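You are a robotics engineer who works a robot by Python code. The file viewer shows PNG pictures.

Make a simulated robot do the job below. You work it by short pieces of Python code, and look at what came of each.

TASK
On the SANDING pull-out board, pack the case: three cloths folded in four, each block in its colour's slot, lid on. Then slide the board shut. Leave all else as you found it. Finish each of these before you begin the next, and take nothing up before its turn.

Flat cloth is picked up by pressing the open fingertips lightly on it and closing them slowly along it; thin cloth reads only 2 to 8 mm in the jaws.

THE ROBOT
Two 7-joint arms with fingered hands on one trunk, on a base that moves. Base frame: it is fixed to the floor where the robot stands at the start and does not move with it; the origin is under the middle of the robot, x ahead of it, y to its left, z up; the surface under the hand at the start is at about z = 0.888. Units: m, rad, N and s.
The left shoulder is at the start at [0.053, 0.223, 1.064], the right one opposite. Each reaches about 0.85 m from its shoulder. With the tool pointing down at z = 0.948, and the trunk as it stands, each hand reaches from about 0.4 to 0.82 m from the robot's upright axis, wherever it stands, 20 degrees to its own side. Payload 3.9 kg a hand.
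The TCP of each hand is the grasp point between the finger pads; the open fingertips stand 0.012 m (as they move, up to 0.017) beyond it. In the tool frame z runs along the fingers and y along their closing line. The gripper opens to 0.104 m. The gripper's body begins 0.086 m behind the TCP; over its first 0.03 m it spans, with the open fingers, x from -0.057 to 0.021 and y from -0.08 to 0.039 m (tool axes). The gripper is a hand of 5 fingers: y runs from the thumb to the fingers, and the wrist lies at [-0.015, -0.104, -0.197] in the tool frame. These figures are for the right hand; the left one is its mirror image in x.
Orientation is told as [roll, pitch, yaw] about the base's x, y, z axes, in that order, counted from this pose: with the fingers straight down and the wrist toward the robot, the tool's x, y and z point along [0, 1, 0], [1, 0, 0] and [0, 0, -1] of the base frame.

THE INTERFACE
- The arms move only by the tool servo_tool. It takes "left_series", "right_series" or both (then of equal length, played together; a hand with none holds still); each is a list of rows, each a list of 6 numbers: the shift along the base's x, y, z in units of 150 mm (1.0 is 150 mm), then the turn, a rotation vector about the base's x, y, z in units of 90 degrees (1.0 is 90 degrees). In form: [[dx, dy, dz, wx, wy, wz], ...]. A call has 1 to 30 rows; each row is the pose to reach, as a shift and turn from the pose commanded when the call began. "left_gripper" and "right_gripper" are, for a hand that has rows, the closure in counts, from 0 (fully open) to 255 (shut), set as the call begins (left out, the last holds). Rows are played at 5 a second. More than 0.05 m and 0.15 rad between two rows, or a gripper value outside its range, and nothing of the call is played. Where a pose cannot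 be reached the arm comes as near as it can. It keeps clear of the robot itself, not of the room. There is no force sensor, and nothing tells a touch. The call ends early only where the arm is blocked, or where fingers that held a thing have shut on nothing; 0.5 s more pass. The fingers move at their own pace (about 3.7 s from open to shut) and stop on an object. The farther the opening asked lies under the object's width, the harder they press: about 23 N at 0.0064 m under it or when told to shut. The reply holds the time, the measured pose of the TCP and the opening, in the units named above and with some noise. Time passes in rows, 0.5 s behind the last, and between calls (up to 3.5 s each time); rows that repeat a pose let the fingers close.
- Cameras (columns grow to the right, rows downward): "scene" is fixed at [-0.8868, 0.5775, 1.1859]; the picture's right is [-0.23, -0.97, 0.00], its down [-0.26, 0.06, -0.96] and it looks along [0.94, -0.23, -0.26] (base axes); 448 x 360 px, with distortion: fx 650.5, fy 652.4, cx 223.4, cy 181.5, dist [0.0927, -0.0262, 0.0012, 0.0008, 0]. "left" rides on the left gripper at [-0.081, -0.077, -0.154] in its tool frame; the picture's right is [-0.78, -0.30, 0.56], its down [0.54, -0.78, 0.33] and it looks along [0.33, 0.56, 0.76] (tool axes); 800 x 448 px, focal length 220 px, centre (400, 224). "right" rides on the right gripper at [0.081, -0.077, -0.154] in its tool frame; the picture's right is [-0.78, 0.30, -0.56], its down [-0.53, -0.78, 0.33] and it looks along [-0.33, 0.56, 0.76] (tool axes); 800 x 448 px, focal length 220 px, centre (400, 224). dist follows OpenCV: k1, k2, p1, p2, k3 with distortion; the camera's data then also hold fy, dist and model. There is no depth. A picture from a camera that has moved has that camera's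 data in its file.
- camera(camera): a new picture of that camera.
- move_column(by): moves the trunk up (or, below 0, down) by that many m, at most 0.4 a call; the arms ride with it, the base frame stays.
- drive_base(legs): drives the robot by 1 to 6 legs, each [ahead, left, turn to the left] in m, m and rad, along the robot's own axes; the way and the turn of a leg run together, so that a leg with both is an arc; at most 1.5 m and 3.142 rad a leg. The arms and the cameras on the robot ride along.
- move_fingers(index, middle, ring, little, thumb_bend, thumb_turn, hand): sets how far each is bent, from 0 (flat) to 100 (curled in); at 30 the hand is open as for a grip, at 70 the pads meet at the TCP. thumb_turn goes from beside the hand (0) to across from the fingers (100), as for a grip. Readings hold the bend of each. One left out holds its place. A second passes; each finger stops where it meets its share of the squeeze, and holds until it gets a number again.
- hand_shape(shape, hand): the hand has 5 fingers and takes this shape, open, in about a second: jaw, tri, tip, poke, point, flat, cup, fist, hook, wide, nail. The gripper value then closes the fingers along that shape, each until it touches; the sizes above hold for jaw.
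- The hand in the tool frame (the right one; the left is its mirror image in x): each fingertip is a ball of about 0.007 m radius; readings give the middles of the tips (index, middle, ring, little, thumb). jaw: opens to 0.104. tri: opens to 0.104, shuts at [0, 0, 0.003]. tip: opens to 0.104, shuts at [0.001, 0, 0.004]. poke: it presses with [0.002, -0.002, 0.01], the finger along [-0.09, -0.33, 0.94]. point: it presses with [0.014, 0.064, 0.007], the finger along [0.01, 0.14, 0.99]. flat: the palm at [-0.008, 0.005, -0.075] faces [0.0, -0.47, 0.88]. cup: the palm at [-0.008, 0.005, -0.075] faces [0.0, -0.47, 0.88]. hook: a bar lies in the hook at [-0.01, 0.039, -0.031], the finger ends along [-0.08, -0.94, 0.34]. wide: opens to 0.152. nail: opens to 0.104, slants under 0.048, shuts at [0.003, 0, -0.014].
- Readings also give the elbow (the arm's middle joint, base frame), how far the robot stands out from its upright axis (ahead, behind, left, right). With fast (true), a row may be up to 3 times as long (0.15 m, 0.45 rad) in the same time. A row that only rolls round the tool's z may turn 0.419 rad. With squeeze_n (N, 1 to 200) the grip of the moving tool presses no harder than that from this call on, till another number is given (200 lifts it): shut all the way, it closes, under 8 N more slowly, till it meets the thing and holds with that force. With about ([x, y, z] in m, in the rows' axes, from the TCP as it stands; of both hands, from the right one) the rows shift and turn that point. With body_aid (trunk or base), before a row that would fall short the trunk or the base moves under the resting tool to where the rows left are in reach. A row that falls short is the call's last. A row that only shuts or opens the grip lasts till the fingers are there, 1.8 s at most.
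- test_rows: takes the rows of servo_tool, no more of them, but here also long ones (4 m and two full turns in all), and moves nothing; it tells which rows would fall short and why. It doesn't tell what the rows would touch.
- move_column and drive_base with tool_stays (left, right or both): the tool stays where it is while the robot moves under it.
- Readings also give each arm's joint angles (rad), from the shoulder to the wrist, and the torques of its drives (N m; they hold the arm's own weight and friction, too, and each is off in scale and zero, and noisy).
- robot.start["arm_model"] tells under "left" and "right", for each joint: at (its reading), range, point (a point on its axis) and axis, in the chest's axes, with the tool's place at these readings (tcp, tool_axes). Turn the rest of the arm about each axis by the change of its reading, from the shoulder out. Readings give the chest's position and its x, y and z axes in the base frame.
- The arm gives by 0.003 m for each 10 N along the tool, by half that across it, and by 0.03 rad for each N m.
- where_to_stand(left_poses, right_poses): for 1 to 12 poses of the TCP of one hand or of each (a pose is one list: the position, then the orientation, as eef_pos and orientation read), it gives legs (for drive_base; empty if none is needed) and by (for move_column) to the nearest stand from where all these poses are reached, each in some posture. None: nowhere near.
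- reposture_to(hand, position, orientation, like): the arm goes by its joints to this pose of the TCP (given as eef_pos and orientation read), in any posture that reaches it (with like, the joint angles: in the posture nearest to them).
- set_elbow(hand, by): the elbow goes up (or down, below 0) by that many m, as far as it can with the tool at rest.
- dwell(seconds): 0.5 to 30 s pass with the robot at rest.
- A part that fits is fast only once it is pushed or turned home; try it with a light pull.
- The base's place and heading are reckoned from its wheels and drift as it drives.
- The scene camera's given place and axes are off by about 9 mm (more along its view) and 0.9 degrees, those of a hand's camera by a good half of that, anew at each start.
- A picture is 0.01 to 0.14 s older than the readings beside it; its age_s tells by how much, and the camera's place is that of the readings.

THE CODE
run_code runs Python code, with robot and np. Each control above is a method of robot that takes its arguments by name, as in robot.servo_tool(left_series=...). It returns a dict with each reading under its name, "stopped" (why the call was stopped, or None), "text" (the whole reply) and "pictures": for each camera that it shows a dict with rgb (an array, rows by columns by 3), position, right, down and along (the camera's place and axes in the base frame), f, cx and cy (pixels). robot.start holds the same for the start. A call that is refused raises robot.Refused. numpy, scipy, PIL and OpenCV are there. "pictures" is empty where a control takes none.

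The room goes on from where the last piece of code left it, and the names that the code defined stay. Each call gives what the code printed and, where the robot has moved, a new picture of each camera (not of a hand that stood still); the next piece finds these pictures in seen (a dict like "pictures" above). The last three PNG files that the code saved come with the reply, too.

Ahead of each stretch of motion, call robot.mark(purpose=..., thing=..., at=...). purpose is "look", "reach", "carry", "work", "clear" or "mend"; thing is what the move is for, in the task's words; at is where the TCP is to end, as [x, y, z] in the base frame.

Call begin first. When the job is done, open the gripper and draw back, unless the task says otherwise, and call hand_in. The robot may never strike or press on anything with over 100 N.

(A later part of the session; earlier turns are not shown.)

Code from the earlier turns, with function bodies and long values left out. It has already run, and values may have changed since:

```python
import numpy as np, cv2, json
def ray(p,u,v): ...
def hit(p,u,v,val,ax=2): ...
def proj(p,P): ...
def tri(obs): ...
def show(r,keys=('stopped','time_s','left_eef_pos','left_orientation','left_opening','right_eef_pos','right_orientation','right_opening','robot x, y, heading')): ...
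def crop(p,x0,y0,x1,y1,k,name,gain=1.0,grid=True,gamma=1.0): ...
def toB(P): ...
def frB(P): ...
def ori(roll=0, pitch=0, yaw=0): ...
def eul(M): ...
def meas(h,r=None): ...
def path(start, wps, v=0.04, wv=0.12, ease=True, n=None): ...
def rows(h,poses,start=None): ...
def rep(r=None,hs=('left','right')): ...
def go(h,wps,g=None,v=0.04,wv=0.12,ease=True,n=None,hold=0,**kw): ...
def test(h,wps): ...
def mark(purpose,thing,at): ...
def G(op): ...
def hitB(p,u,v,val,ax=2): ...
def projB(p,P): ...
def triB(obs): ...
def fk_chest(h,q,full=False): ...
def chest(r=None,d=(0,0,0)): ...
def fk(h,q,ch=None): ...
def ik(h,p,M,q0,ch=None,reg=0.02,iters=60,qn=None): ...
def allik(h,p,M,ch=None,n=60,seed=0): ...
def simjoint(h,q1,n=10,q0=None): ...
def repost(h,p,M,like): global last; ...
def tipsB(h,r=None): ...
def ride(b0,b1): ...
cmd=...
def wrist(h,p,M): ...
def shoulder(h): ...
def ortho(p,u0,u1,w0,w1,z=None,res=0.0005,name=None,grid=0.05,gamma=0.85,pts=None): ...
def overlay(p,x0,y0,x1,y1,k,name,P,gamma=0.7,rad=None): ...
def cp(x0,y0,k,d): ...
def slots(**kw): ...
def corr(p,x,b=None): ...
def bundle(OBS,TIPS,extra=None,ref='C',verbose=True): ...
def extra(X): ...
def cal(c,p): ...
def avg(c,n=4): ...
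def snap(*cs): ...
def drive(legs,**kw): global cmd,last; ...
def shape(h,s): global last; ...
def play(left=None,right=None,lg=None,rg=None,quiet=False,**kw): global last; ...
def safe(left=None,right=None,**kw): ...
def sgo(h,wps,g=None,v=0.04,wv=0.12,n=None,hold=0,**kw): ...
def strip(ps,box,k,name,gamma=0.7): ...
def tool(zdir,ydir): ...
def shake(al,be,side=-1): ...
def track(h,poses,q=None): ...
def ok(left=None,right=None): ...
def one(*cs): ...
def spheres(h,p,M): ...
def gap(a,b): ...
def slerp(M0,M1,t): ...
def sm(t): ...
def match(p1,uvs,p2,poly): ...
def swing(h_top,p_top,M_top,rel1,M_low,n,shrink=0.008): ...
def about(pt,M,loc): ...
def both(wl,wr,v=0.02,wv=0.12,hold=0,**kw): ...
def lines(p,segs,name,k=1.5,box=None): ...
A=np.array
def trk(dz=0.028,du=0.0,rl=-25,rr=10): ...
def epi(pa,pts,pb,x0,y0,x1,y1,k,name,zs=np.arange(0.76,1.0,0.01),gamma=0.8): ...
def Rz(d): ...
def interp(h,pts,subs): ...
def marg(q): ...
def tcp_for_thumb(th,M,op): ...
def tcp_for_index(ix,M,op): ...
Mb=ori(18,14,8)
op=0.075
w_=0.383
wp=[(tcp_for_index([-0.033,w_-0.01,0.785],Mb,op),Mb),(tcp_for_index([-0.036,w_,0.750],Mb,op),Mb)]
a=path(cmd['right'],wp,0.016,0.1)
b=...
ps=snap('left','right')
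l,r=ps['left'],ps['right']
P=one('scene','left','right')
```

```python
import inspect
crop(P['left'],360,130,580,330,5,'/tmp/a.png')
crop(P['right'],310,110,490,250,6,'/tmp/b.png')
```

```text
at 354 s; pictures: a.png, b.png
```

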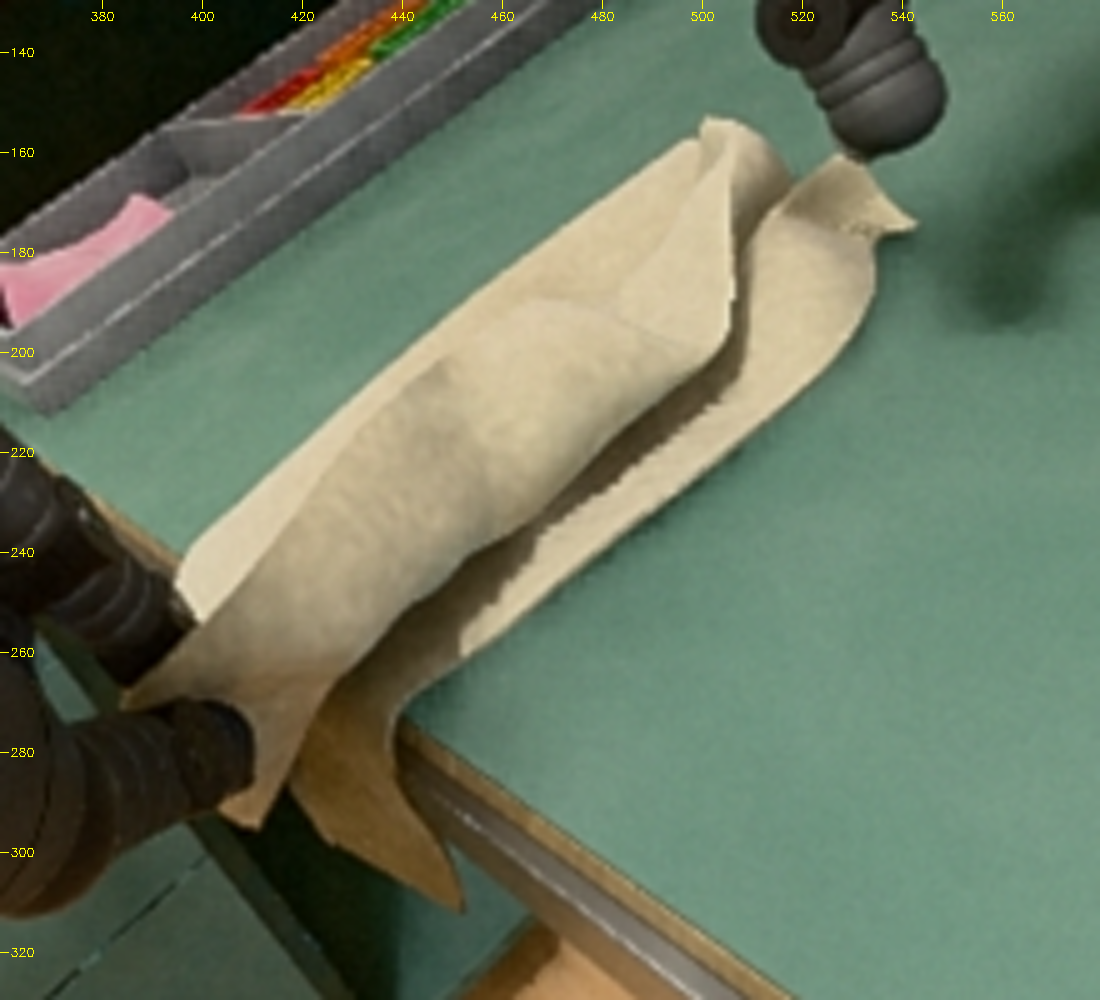

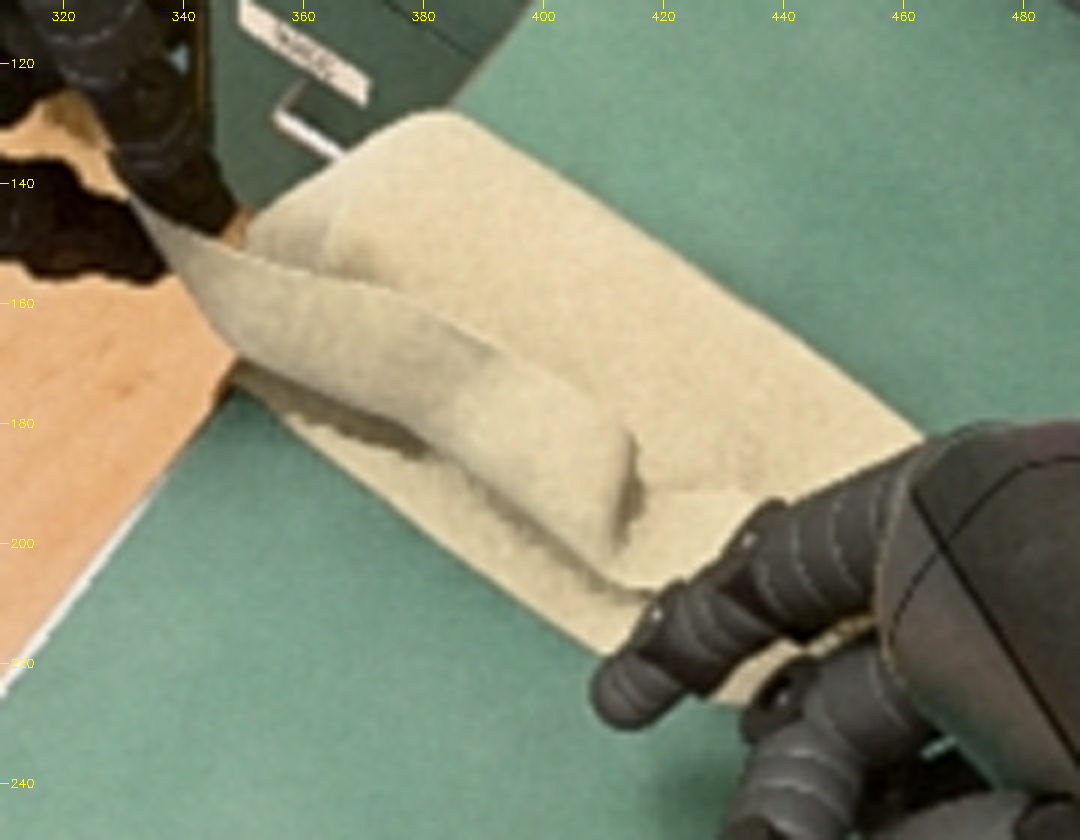

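```python
for al,be in [(50,20),(63,20),(30,76),(55,0)]:
    print(al,be, np.round(shake(al,be),2).tolist(), np.round(eul(shake(al,be)),0))
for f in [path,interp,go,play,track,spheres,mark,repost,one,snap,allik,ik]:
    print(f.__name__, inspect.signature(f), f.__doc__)
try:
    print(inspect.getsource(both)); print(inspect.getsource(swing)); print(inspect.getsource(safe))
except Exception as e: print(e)
```

```text
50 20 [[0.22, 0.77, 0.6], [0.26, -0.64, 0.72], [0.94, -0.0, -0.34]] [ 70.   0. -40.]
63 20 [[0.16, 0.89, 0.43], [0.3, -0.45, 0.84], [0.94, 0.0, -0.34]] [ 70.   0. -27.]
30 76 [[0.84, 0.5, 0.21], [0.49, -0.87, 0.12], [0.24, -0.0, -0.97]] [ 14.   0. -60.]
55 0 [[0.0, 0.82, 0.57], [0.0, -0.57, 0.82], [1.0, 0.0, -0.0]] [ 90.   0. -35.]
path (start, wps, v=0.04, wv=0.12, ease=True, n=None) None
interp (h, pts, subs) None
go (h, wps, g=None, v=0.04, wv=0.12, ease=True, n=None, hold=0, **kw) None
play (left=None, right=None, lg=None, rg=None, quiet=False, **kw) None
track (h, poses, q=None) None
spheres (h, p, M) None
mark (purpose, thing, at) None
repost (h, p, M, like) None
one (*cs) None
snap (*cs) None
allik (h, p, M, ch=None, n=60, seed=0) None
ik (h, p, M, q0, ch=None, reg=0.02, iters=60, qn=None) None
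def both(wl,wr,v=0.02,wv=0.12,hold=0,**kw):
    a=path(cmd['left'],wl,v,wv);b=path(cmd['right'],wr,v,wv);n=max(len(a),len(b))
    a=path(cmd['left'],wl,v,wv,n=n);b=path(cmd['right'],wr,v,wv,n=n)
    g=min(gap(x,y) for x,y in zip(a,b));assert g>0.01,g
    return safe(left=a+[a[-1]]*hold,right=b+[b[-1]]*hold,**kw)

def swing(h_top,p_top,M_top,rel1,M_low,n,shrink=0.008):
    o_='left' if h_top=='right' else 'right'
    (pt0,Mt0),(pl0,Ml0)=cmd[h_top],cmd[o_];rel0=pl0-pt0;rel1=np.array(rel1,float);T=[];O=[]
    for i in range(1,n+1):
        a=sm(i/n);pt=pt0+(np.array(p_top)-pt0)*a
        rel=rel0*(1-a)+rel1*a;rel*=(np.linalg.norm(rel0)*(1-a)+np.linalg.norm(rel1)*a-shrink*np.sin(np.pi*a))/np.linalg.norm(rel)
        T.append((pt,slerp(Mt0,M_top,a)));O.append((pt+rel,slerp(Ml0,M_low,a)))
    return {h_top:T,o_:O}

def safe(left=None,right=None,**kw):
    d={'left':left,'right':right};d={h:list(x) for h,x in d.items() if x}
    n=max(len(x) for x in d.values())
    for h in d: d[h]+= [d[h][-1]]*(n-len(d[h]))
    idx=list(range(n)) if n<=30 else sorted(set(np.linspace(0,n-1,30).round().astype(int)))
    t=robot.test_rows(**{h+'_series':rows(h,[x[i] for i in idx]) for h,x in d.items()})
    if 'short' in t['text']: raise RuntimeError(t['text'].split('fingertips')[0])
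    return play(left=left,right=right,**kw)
at 354 s; pictures: none, as the robot has not moved
```

```python
wl=[(A([-0.095,0.485,0.83]),ori(-14,-18,-25)),(A([-0.085,0.44,1.03]),ori(-18,0,-25))]
wr=[(A([-0.175,0.33,0.85]),slerp(cmd['right'][1],shake(58,20),0.3)),(A([-0.135,0.285,0.865]),shake(58,20))]
a=path(cmd['left'],wl,0.025,0.12);b=path(cmd['right'],wr,0.025,0.12);n=max(len(a),len(b));print(n)
a=path(cmd['left'],wl,n=n);b=path(cmd['right'],wr,n=n)
print(min(gap(x,y) for x,y in zip(a,b)))
print(ok(left=a,right=b))
mark('mend','beige cloth',wl[-1][0])
r=safe(left=a,right=b,rg=G(0.04))
```

```text
13
0.12604611547648759
OK
t 356.6 stopped: None
  left [-0.0856  0.4393  1.03  ] [-18.    0.1 -25. ] open 0.0 err [-0.6 -0.7  0. ] elbow [-0.4    0.688  1.119] 
     q [-0.415, 1.738, 0.969, 1.972, 2.044, -1.19, 0.232] tq [12.3, 8.21, 8.28, -2.59, 0.29, 0.51, 0.0]
  right [-0.1347  0.2851  0.8641] [ 69.9   0.  -31.9] open 0.0402 err [ 0.3  0.1 -0.9] elbow [-0.221 -0.095  0.832] 
     q [0.934, 0.106, -1.623, 2.206, -0.496, -1.733, 2.625] tq [7.3, -3.0, 2.81, 4.87, -1.28, 0.2, -0.19]
at 357 s; pictures: scene, right, left
```

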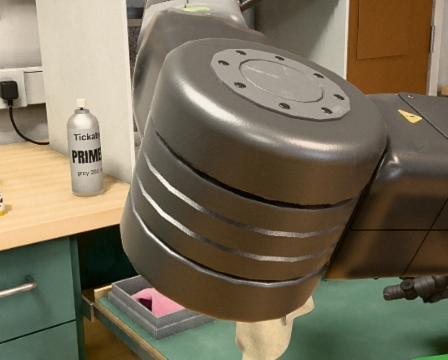

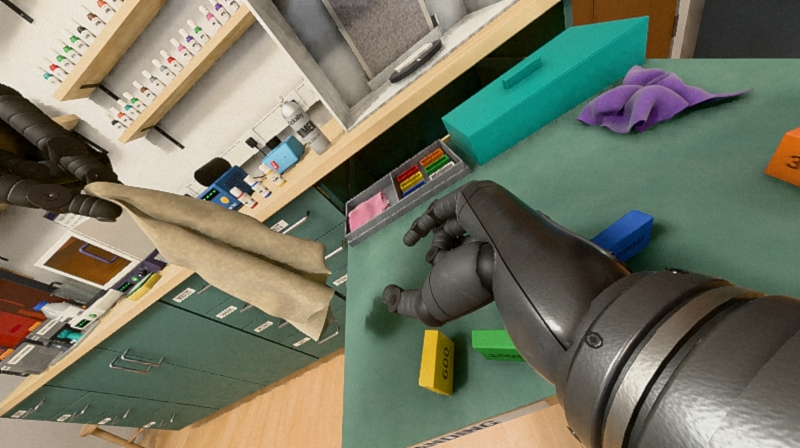

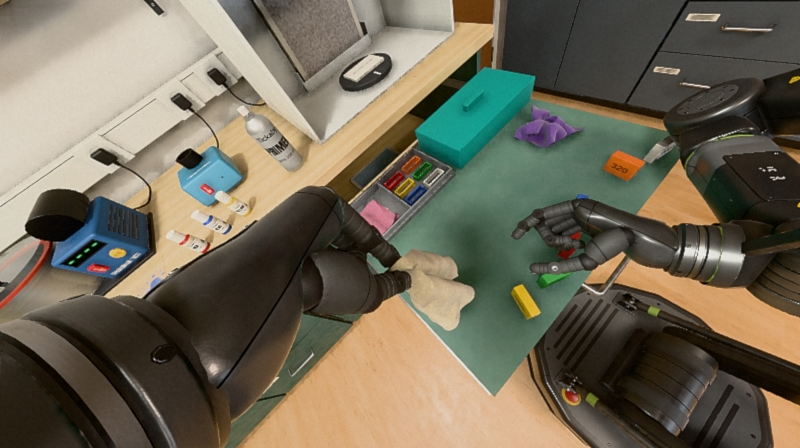

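```python
P=one('scene','left','right')
crop(P['right'],70,160,360,360,4,'/tmp/a.png',gamma=0.8)
crop(P['left'],370,230,500,345,8,'/tmp/b.png',gamma=1.3)
crop(P['scene'],210,280,340,360,7,'/tmp/c.png')
```

```text
at 360 s; pictures: a.png, b.png, c.png
```

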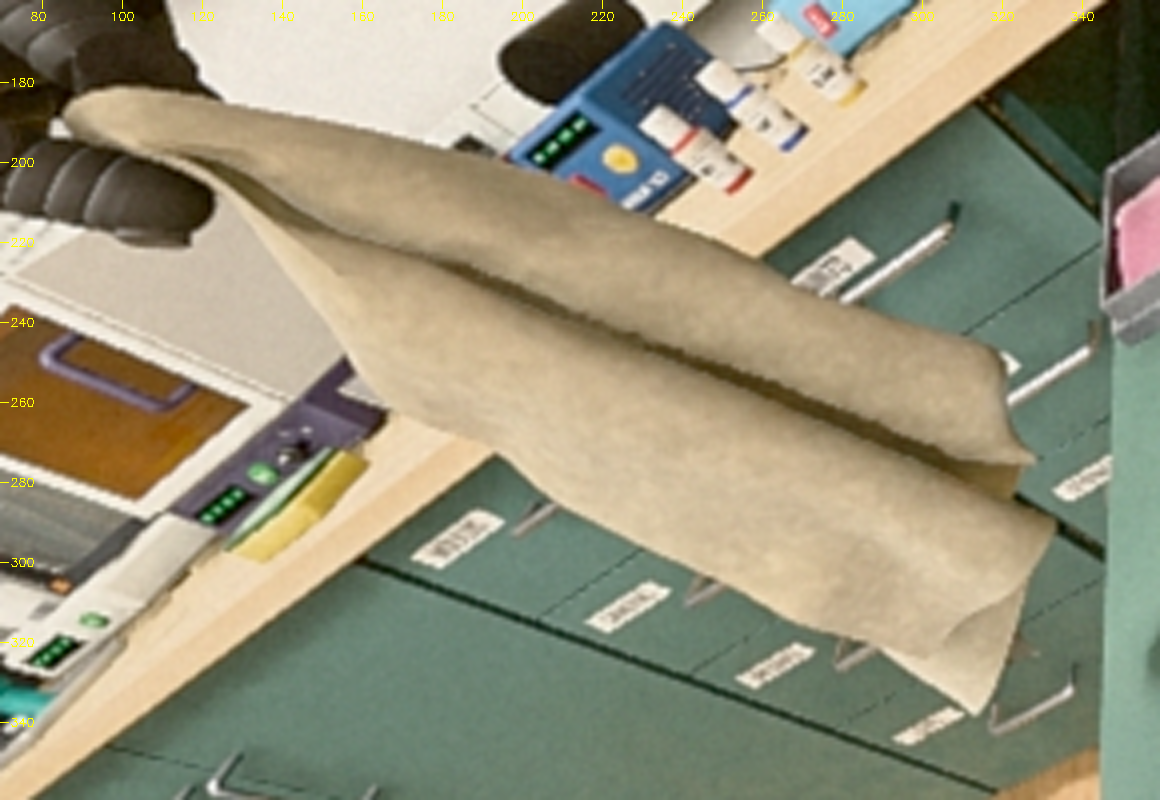

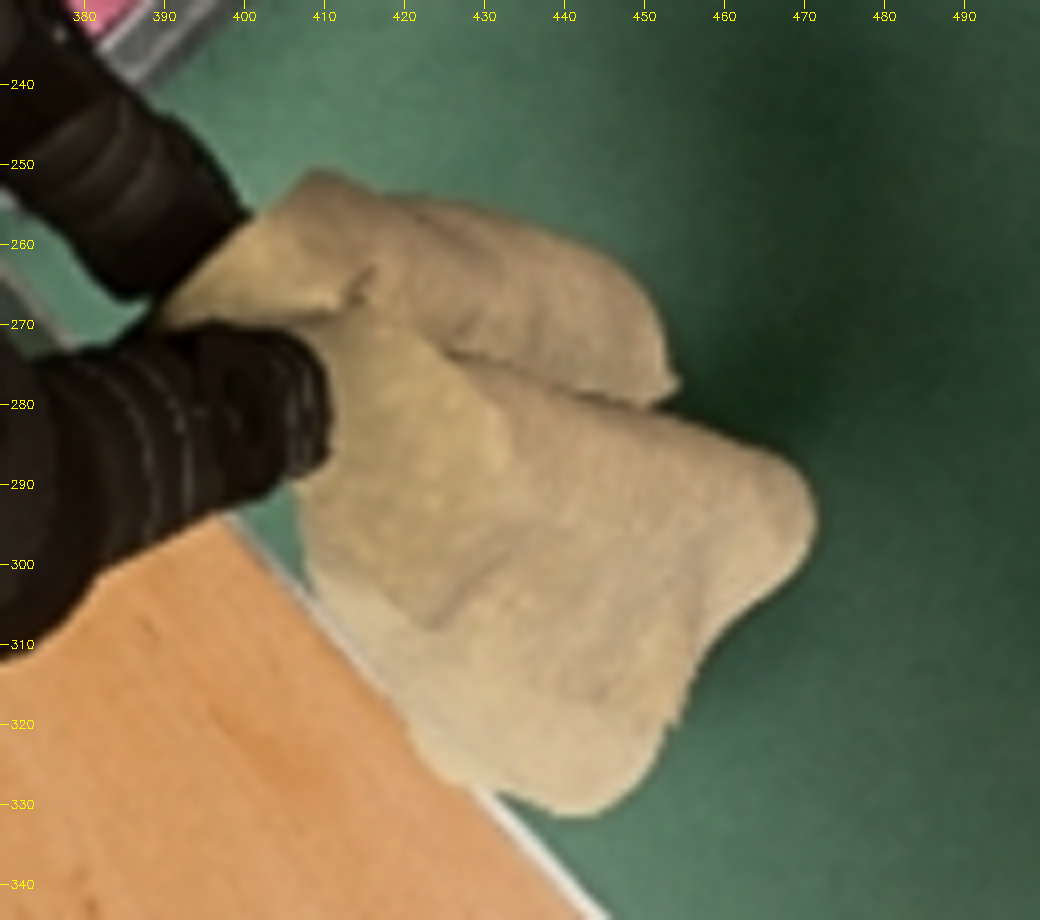

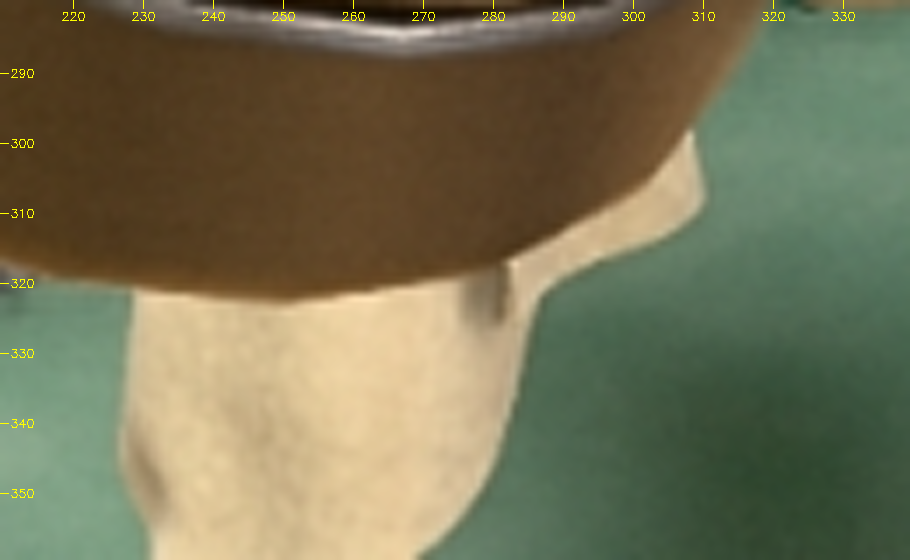

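```python
L,R=P['left'],P['right']
print('A',triB([(R,327.5,275),(L,454.3,277.3)]))
print('pleat2 tip',triB([(R,333,289.5),(L,470,291),]), triB([(R,333,289.5),(P['scene'],310,308)]))
print('upper corner',triB([(R,319,248),(L,440,261)]))
print('low',triB([(R,313,338),(L,442,330)]))
epi(R,[(327.5,275),(319,248),(333,289.5),(300,272),(260,252),(220,237),(313,338),(305,319)],L,370,230,500,345,8,'/tmp/b.png',zs=np.arange(0.76,1.0,0.02),gamma=1.2)
print(toB(R['position']),toB(L['position']))
print(np.round(tipsB('right'),3),np.round(tipsB('left'),3))
```

```text
A (array([-0.0812,  0.3854,  0.8567]), array([1.2, 0.9]))
pleat2 tip (array([-0.1063,  0.3819,  0.851 ]), array([3.1, 2.3])) (array([-0.1073,  0.3782,  0.8505]), array([3., 3.]))
upper corner (array([-0.0537,  0.3833,  0.8771]), array([0.5, 0.4]))
low (array([-0.1102,  0.4554,  0.805 ]), array([1.6, 1.2]))
[-0.265   0.2285  0.9979] [-0.1625  0.4392  1.1998]
[[-0.109  0.274  0.863]
 [-0.163  0.247  0.872]
 [-0.172  0.238  0.86 ]
 [-0.179  0.229  0.851]
 [-0.157  0.303  0.863]] [[-0.082  0.435  1.026]
 [-0.076  0.464  1.084]
 [-0.071  0.482  1.085]
 [-0.067  0.493  1.085]
 [-0.093  0.441  1.026]]
at 360 s; pictures: b.png
```

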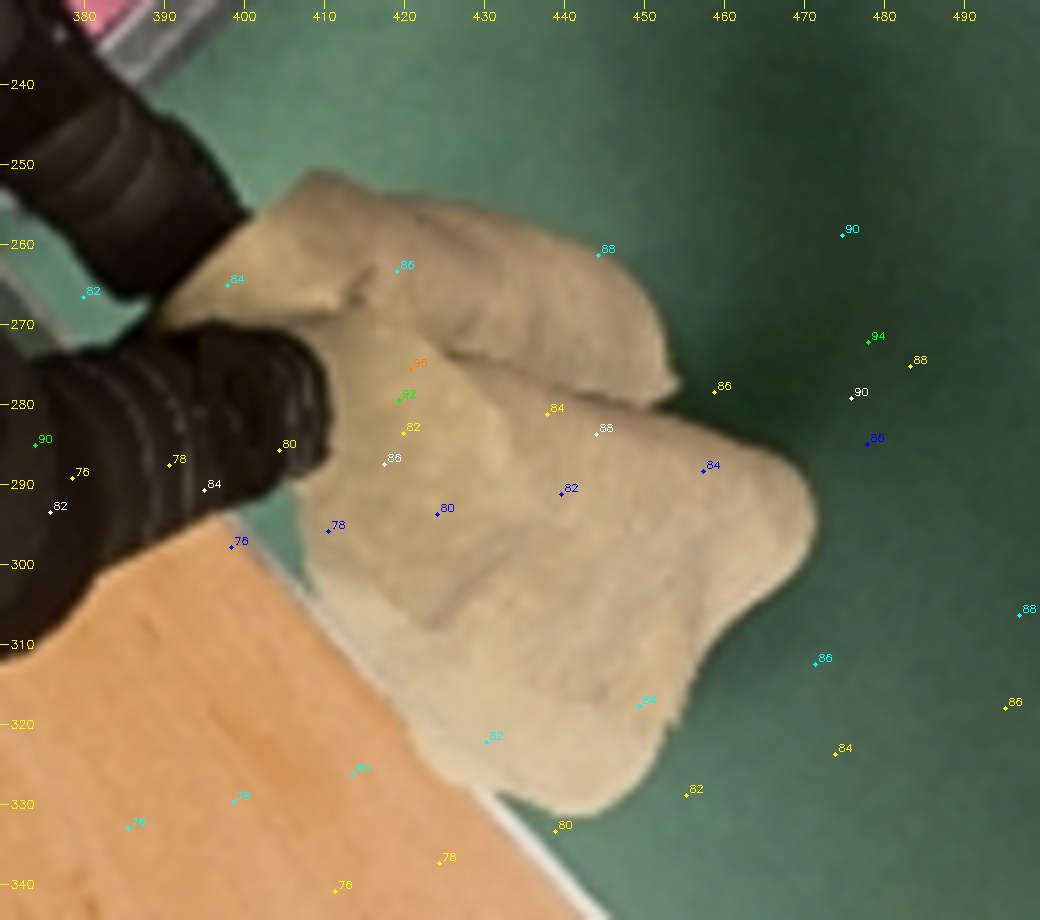

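```python
wl=[(A([-0.085,0.43,1.03]),ori(-18,0,12))]
wr=[(A([-0.095,0.325,0.872]),shake(66,20))]
a=path(cmd['left'],wl,0.02,0.07);n=len(a);b=path(cmd['right'],wr,n=n);print(n)
print(min(gap(x,y) for x,y in zip(a,b)), ok(left=a,right=b))
mark('reach','beige cloth',wr[-1][0])
r=safe(left=a,right=b,rg=G(0.03))
P=one('scene','left','right')
crop(P['right'],70,120,460,360,3,'/tmp/a.png',gamma=0.8)
crop(P['left'],370,230,500,345,8,'/tmp/b.png',gamma=1.3)
```

```text
11
0.16782468558678096 OK
t 366.2 stopped: None
  left [-0.0855  0.4293  1.0299] [-18.    0.1  11.9] open 0.0 err [-0.5 -0.7 -0.1] elbow [-0.406  0.687  1.127] 
     q [-0.293, 1.749, 0.937, 2.25, 1.574, -1.278, 1.182] tq [10.78, 7.7, 7.33, -3.27, -0.38, 0.4, -0.08]
  right [-0.0945  0.3251  0.8723] [ 69.8   0.  -24.1] open 0.0286 err [0.5 0.1 0.3] elbow [-0.211 -0.093  0.844] 
     q [0.972, 0.103, -1.494, 2.075, -0.347, -1.457, 2.553] tq [8.25, -2.69, 3.28, 5.16, -1.15, 0.39, -0.22]
at 366 s; pictures: scene, right, left, a.png, b.png
```

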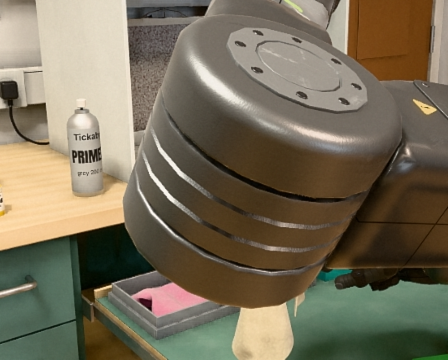

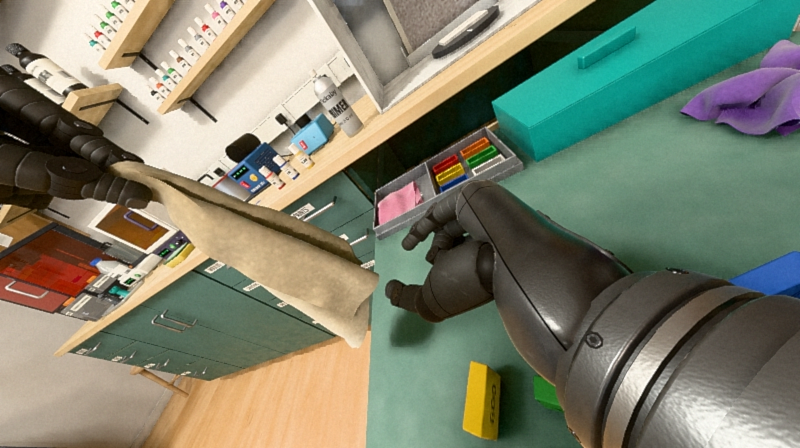

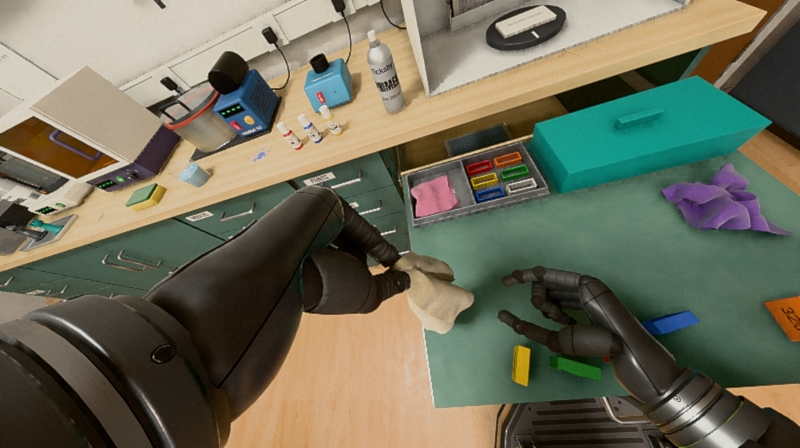

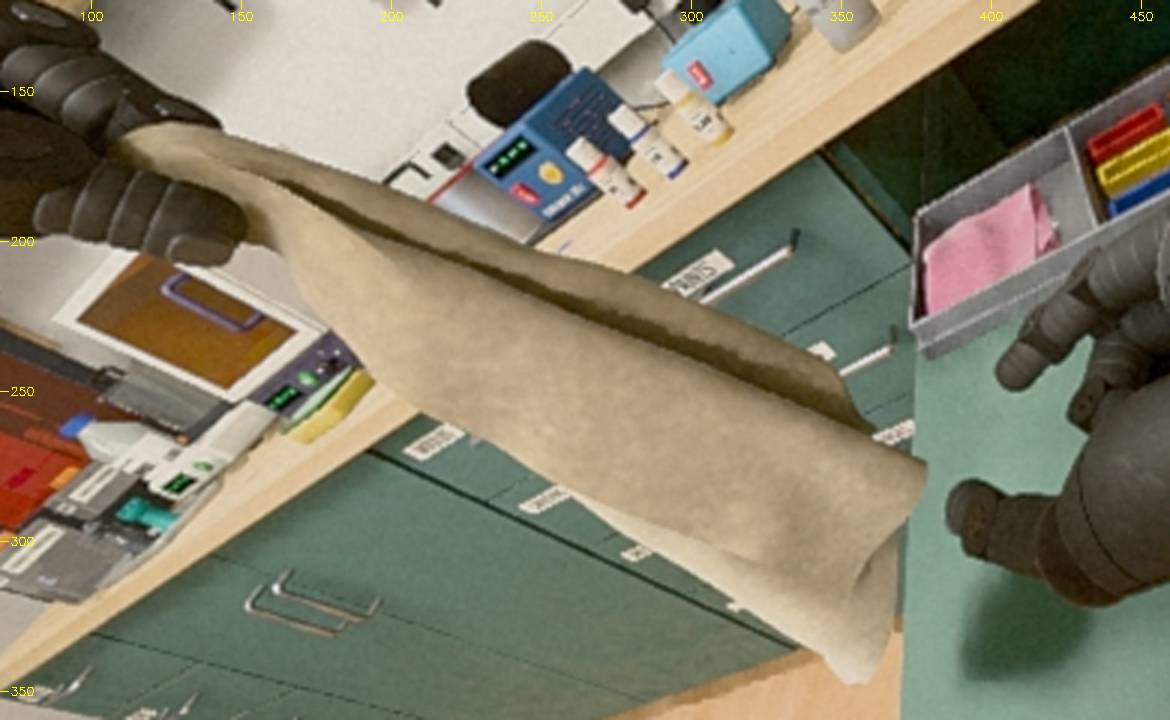

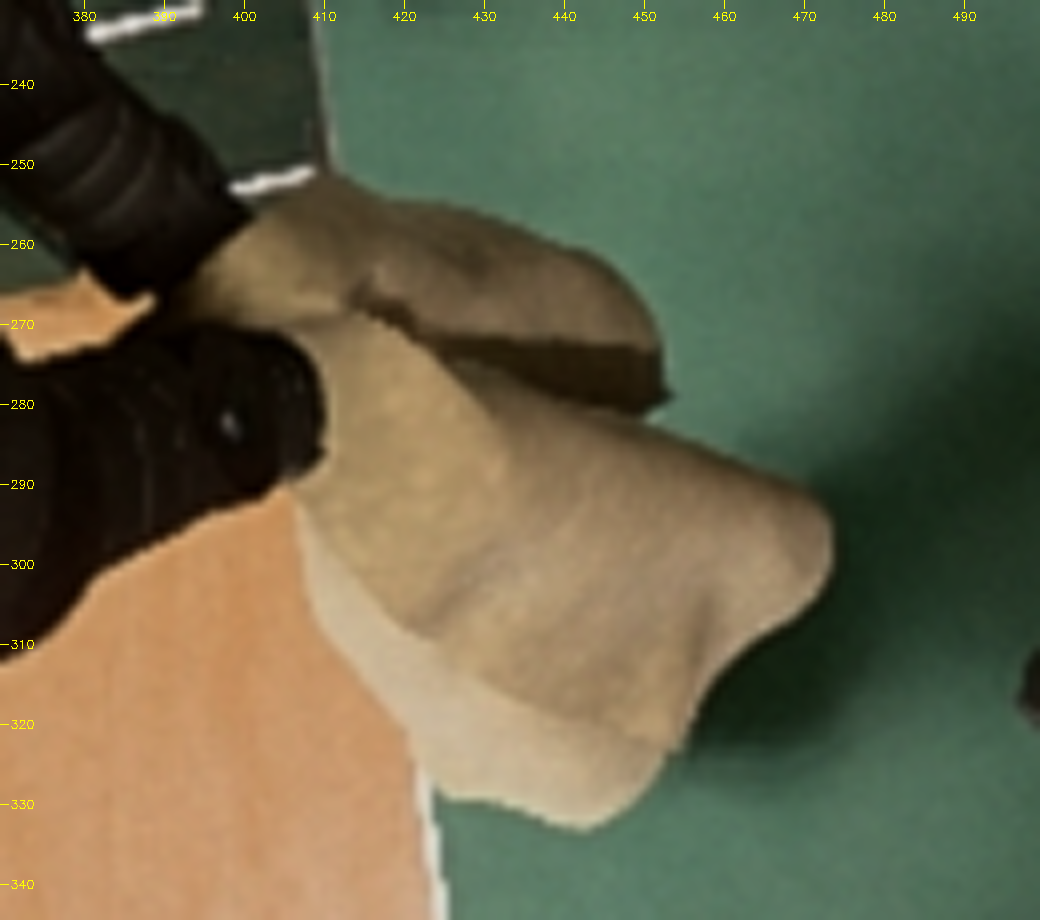

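```python
L0,R0=L,R
crop(R0,240,215,350,310,10,'/tmp/a.png',gamma=0.7)
crop(R0,80,170,200,250,9,'/tmp/b.png',gamma=0.7)
crop(P['right'],290,215,400,310,10,'/tmp/c.png',gamma=0.6)
```

```text
at 366 s; pictures: a.png, b.png, c.png
```

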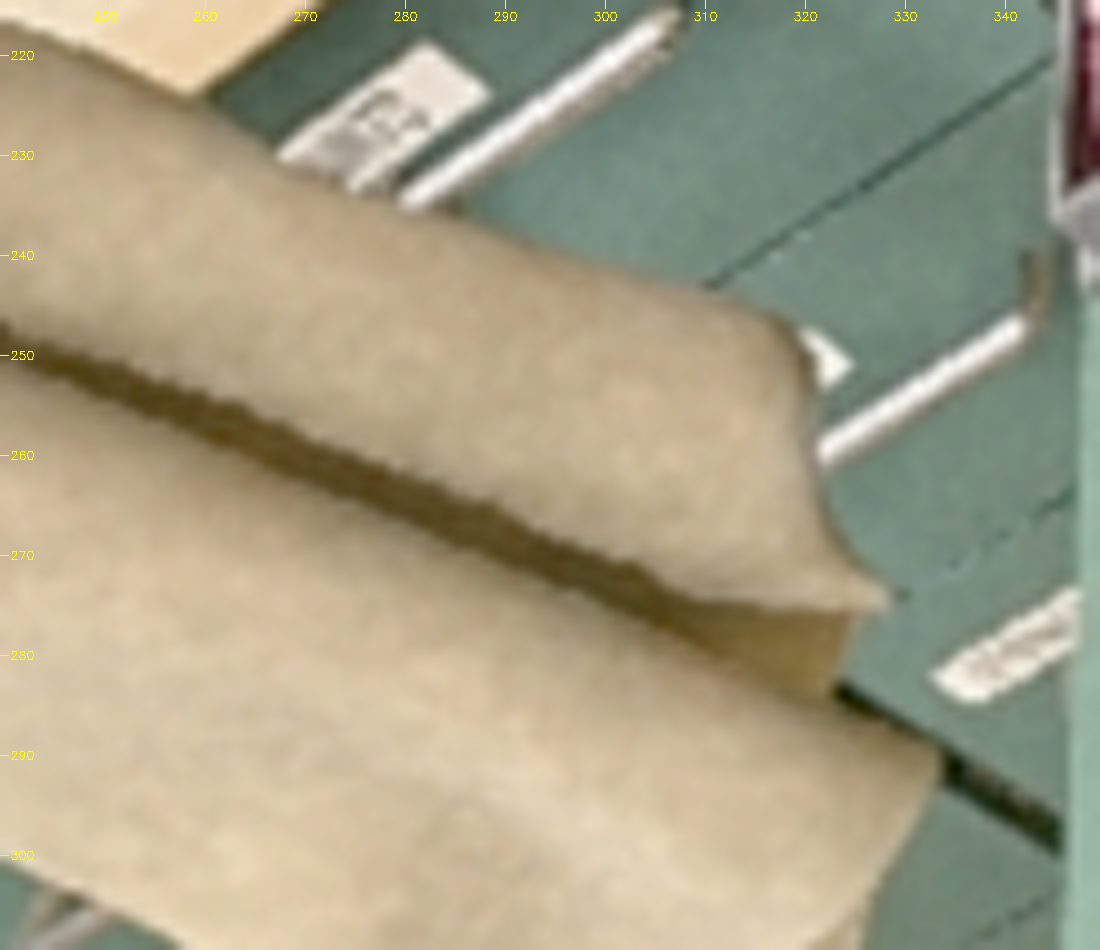

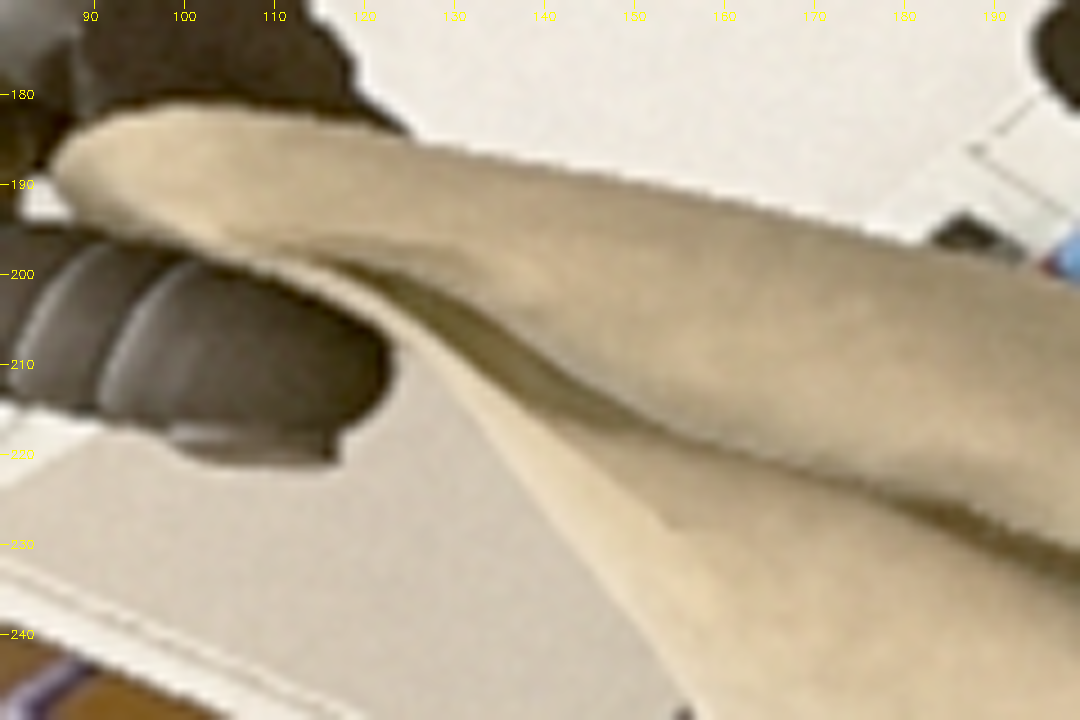

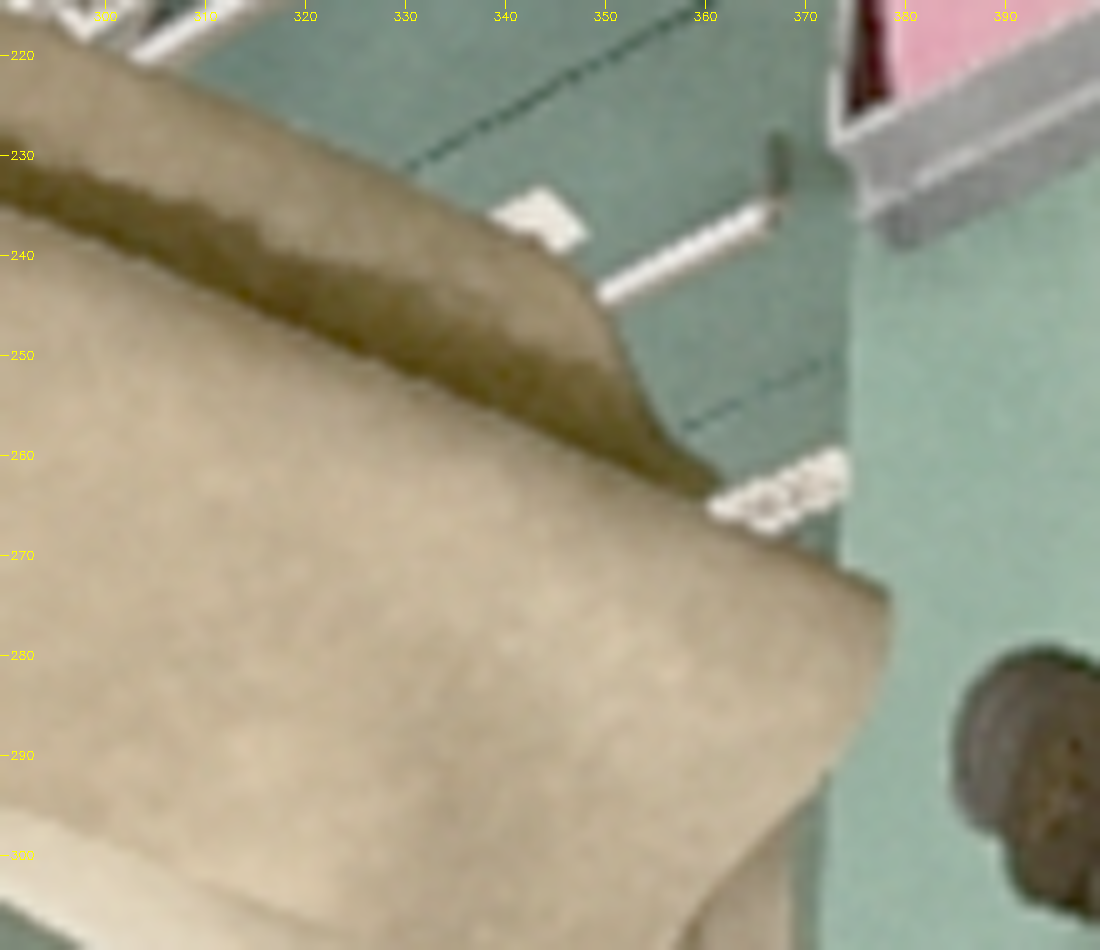

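```python
for y in (-70,-85,-100,-115):
    a=path(cmd['left'],[(A([-0.085,0.43,1.03]),ori(-18,0,y))],0.02,0.11)
    print(y,len(a),ok(left=a))
```

```text
Traceback (most recent call last):
  File "code185", line 2, in <module>
    a=path(cmd['left'],[(A([-0.085,0.43,1.03]),ori(-18,0,y))],0.02,0.11)
                                               ~~~^^^^^^^^^
  File "code6", line 9, in ori
    return Rot.from_euler('xyz',[roll,pitch,yaw],degrees=True).as_matrix()@R0
           ~~~~~~~~~~~~~~~~~~~~~~~~~~~~~~~~~~~~~~~~~~~~~~~~~~~~~~~~~~~~~~~^~~
ValueError: matmul: Input operand 1 does not have enough dimensions (has 0, gufunc core with signature (n?,k),(k,m?)->(n?,m?) requires 1)
at 366 s; pictures: none, as the robot has not moved
```

```python
picR0,picL0=R0,L0
R0=np.array([[0,1,0],[1,0,0],[0,0,-1.]])
print(np.abs(ori(-18,0,12)-cmd['left'][1]).max())
import types,builtins
used={}
for k,v in list(globals().items()):
    if isinstance(v,types.FunctionType):
        def names(c):
            s=set(c.co_names)
            for x in c.co_consts:
                if isinstance(x,types.CodeType): s|=names(x)
            return s
        for nme in names(v.__code__):
            if nme in globals() and not isinstance(globals()[nme],(types.FunctionType,types.ModuleType,type)) and not callable(globals()[nme]):
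                used.setdefault(nme,[]).append(k)
for k,v in used.items(): print(k,type(globals()[k]).__name__,v[:5])
for y in (-70,-85,-100,-115):
    a=path(cmd['left'],[(A([-0.085,0.43,1.03]),ori(-18,0,y))],0.02,0.11)
    print(y,len(a),ok(left=a))
```

```text
2.7755575615628914e-16
RB ndarray ['toB', 'frB', 'meas', 'chest', 'repost']
T ndarray ['frB', 'eul', 'meas', 'path', 'rows']
R0 ndarray ['ori', 'eul', 'meas', 'repost']
last dict ['meas', 'rep', 'play', 'chest', 'simjoint']
cmd dict ['rows', 'rep', 'play', 'go', 'repost']
robot Robot ['play', 'test', 'mark', 'repost', 'avg']
AM dict ['fk_chest', 'ik', 'allik', 'f']
ZB float ['ortho']
x tuple ['bundle']
CAL dict ['cal']
BO dict ['cal']
lo ndarray ['marg']
hi ndarray ['marg']
-70 15 OK
-85 17 OK
-100 19 OK
-115 22 OK
at 369 s; pictures: scene
```

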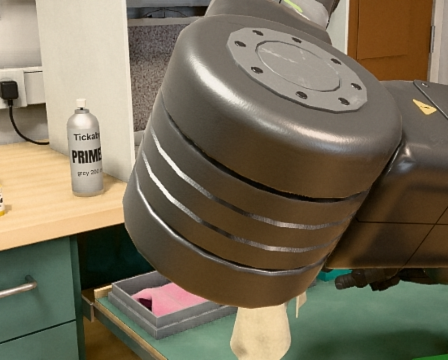

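```python
mark('reach','beige cloth',[-0.085,0.43,1.03])
a=path(cmd['left'],[(A([-0.085,0.43,1.03]),ori(-18,0,-100))],0.02,0.11)
r=safe(left=a)
P=one('scene','left','right')
crop(P['right'],70,120,460,360,3,'/tmp/a.png',gamma=0.8)
crop(P['left'],370,230,500,345,8,'/tmp/b.png',gamma=1.3)
```

```text
t 373.7 stopped: None
  left [-0.0851  0.4294  1.0303] [-18.   -0.3 -99.9] open 0.0 err [-0.1 -0.6  0.3] elbow [-0.276  0.623  1.175] 
     q [-0.817, 2.187, 1.124, 1.431, 2.611, -1.744, -1.11] tq [20.23, 3.99, 7.82, -2.08, 0.7, -0.07, -0.11]
at 374 s; pictures: scene, left, a.png, b.png
```

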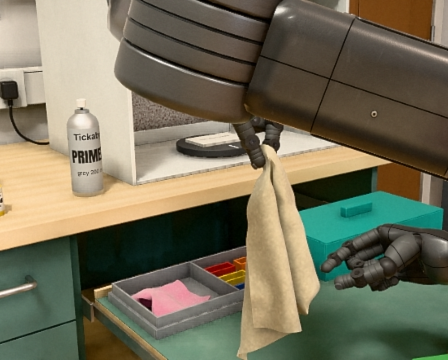

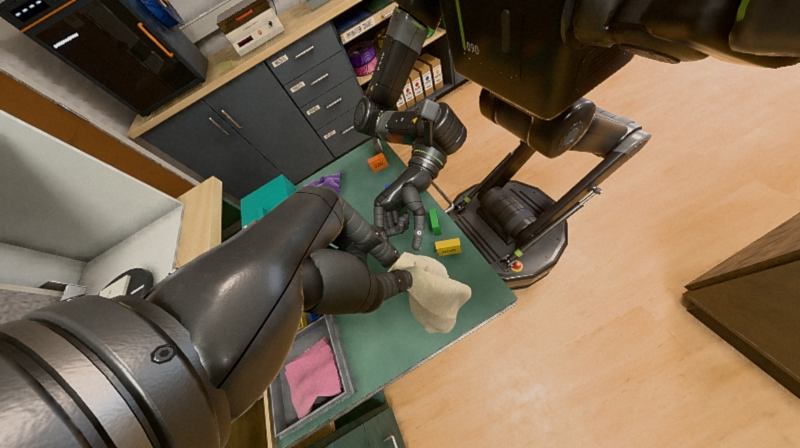

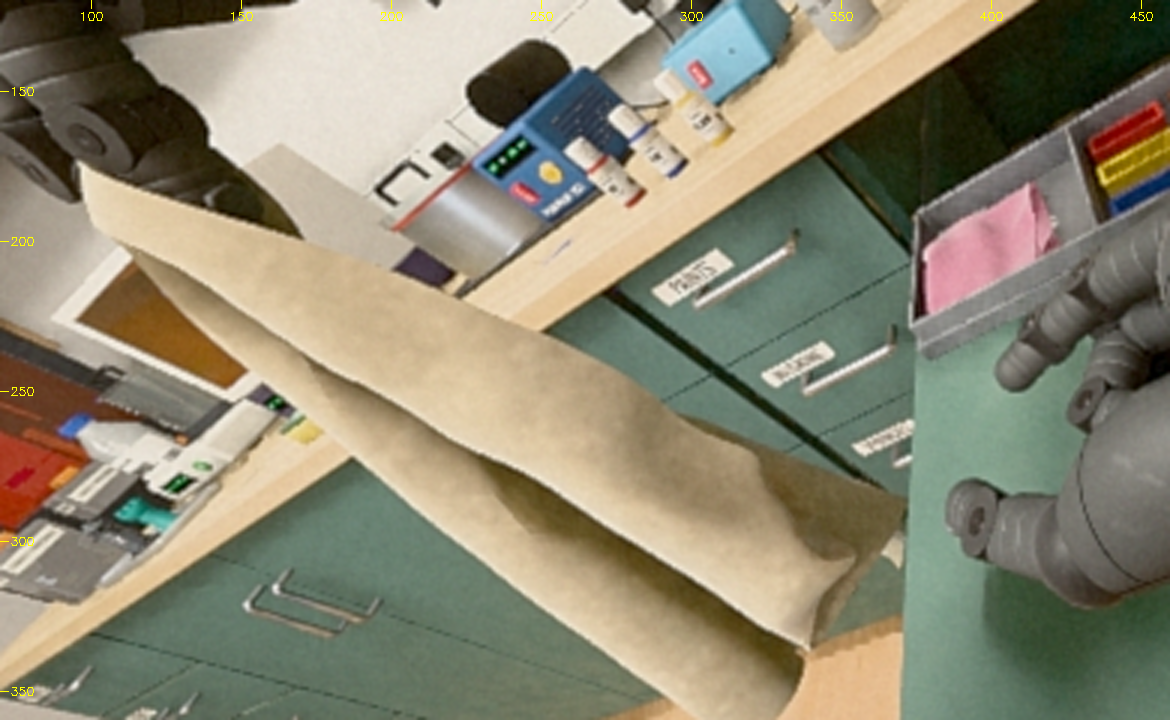

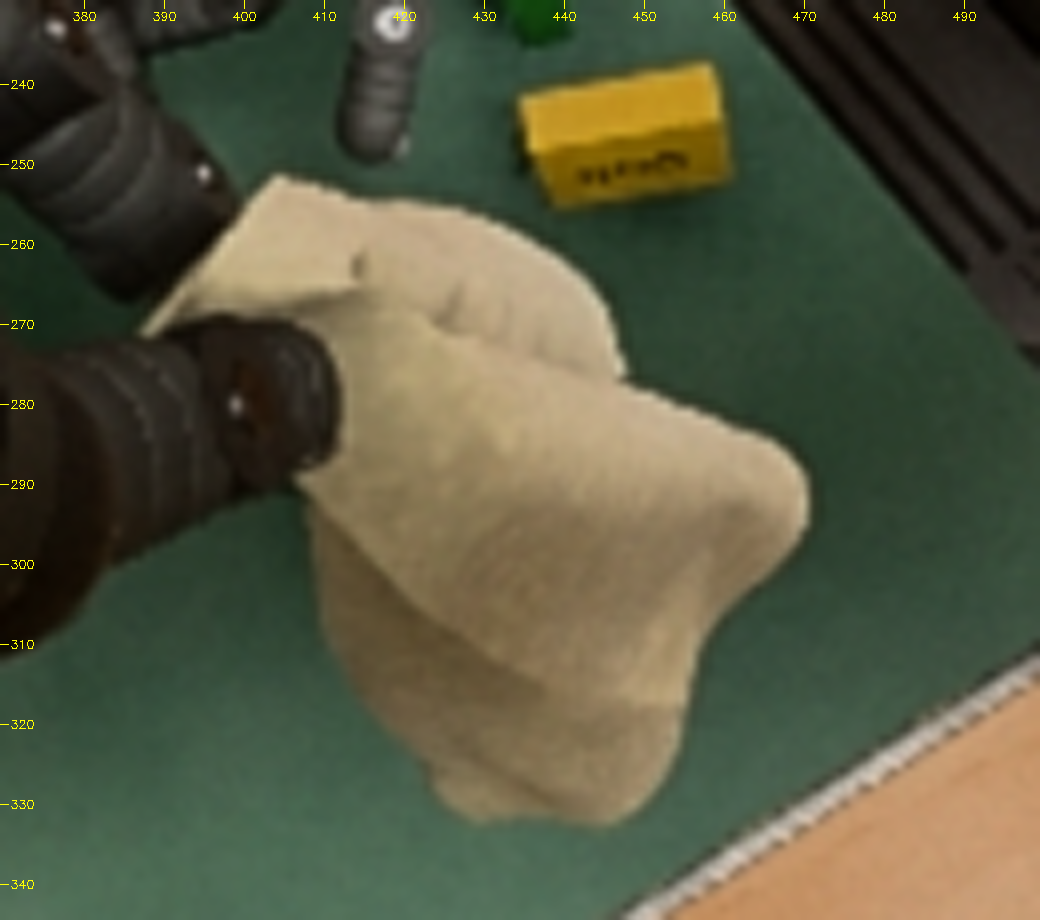

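```python
P=one('scene','left','right')
crop(P['right'],270,235,390,355,9,'/tmp/a.png',gamma=0.8)
crop(P['scene'],220,130,360,360,4,'/tmp/b.png',gamma=1.1)
crop(P['right'],80,160,300,300,5,'/tmp/c.png',gamma=1.0)
```

```text
at 375 s; pictures: a.png, b.png, c.png
```

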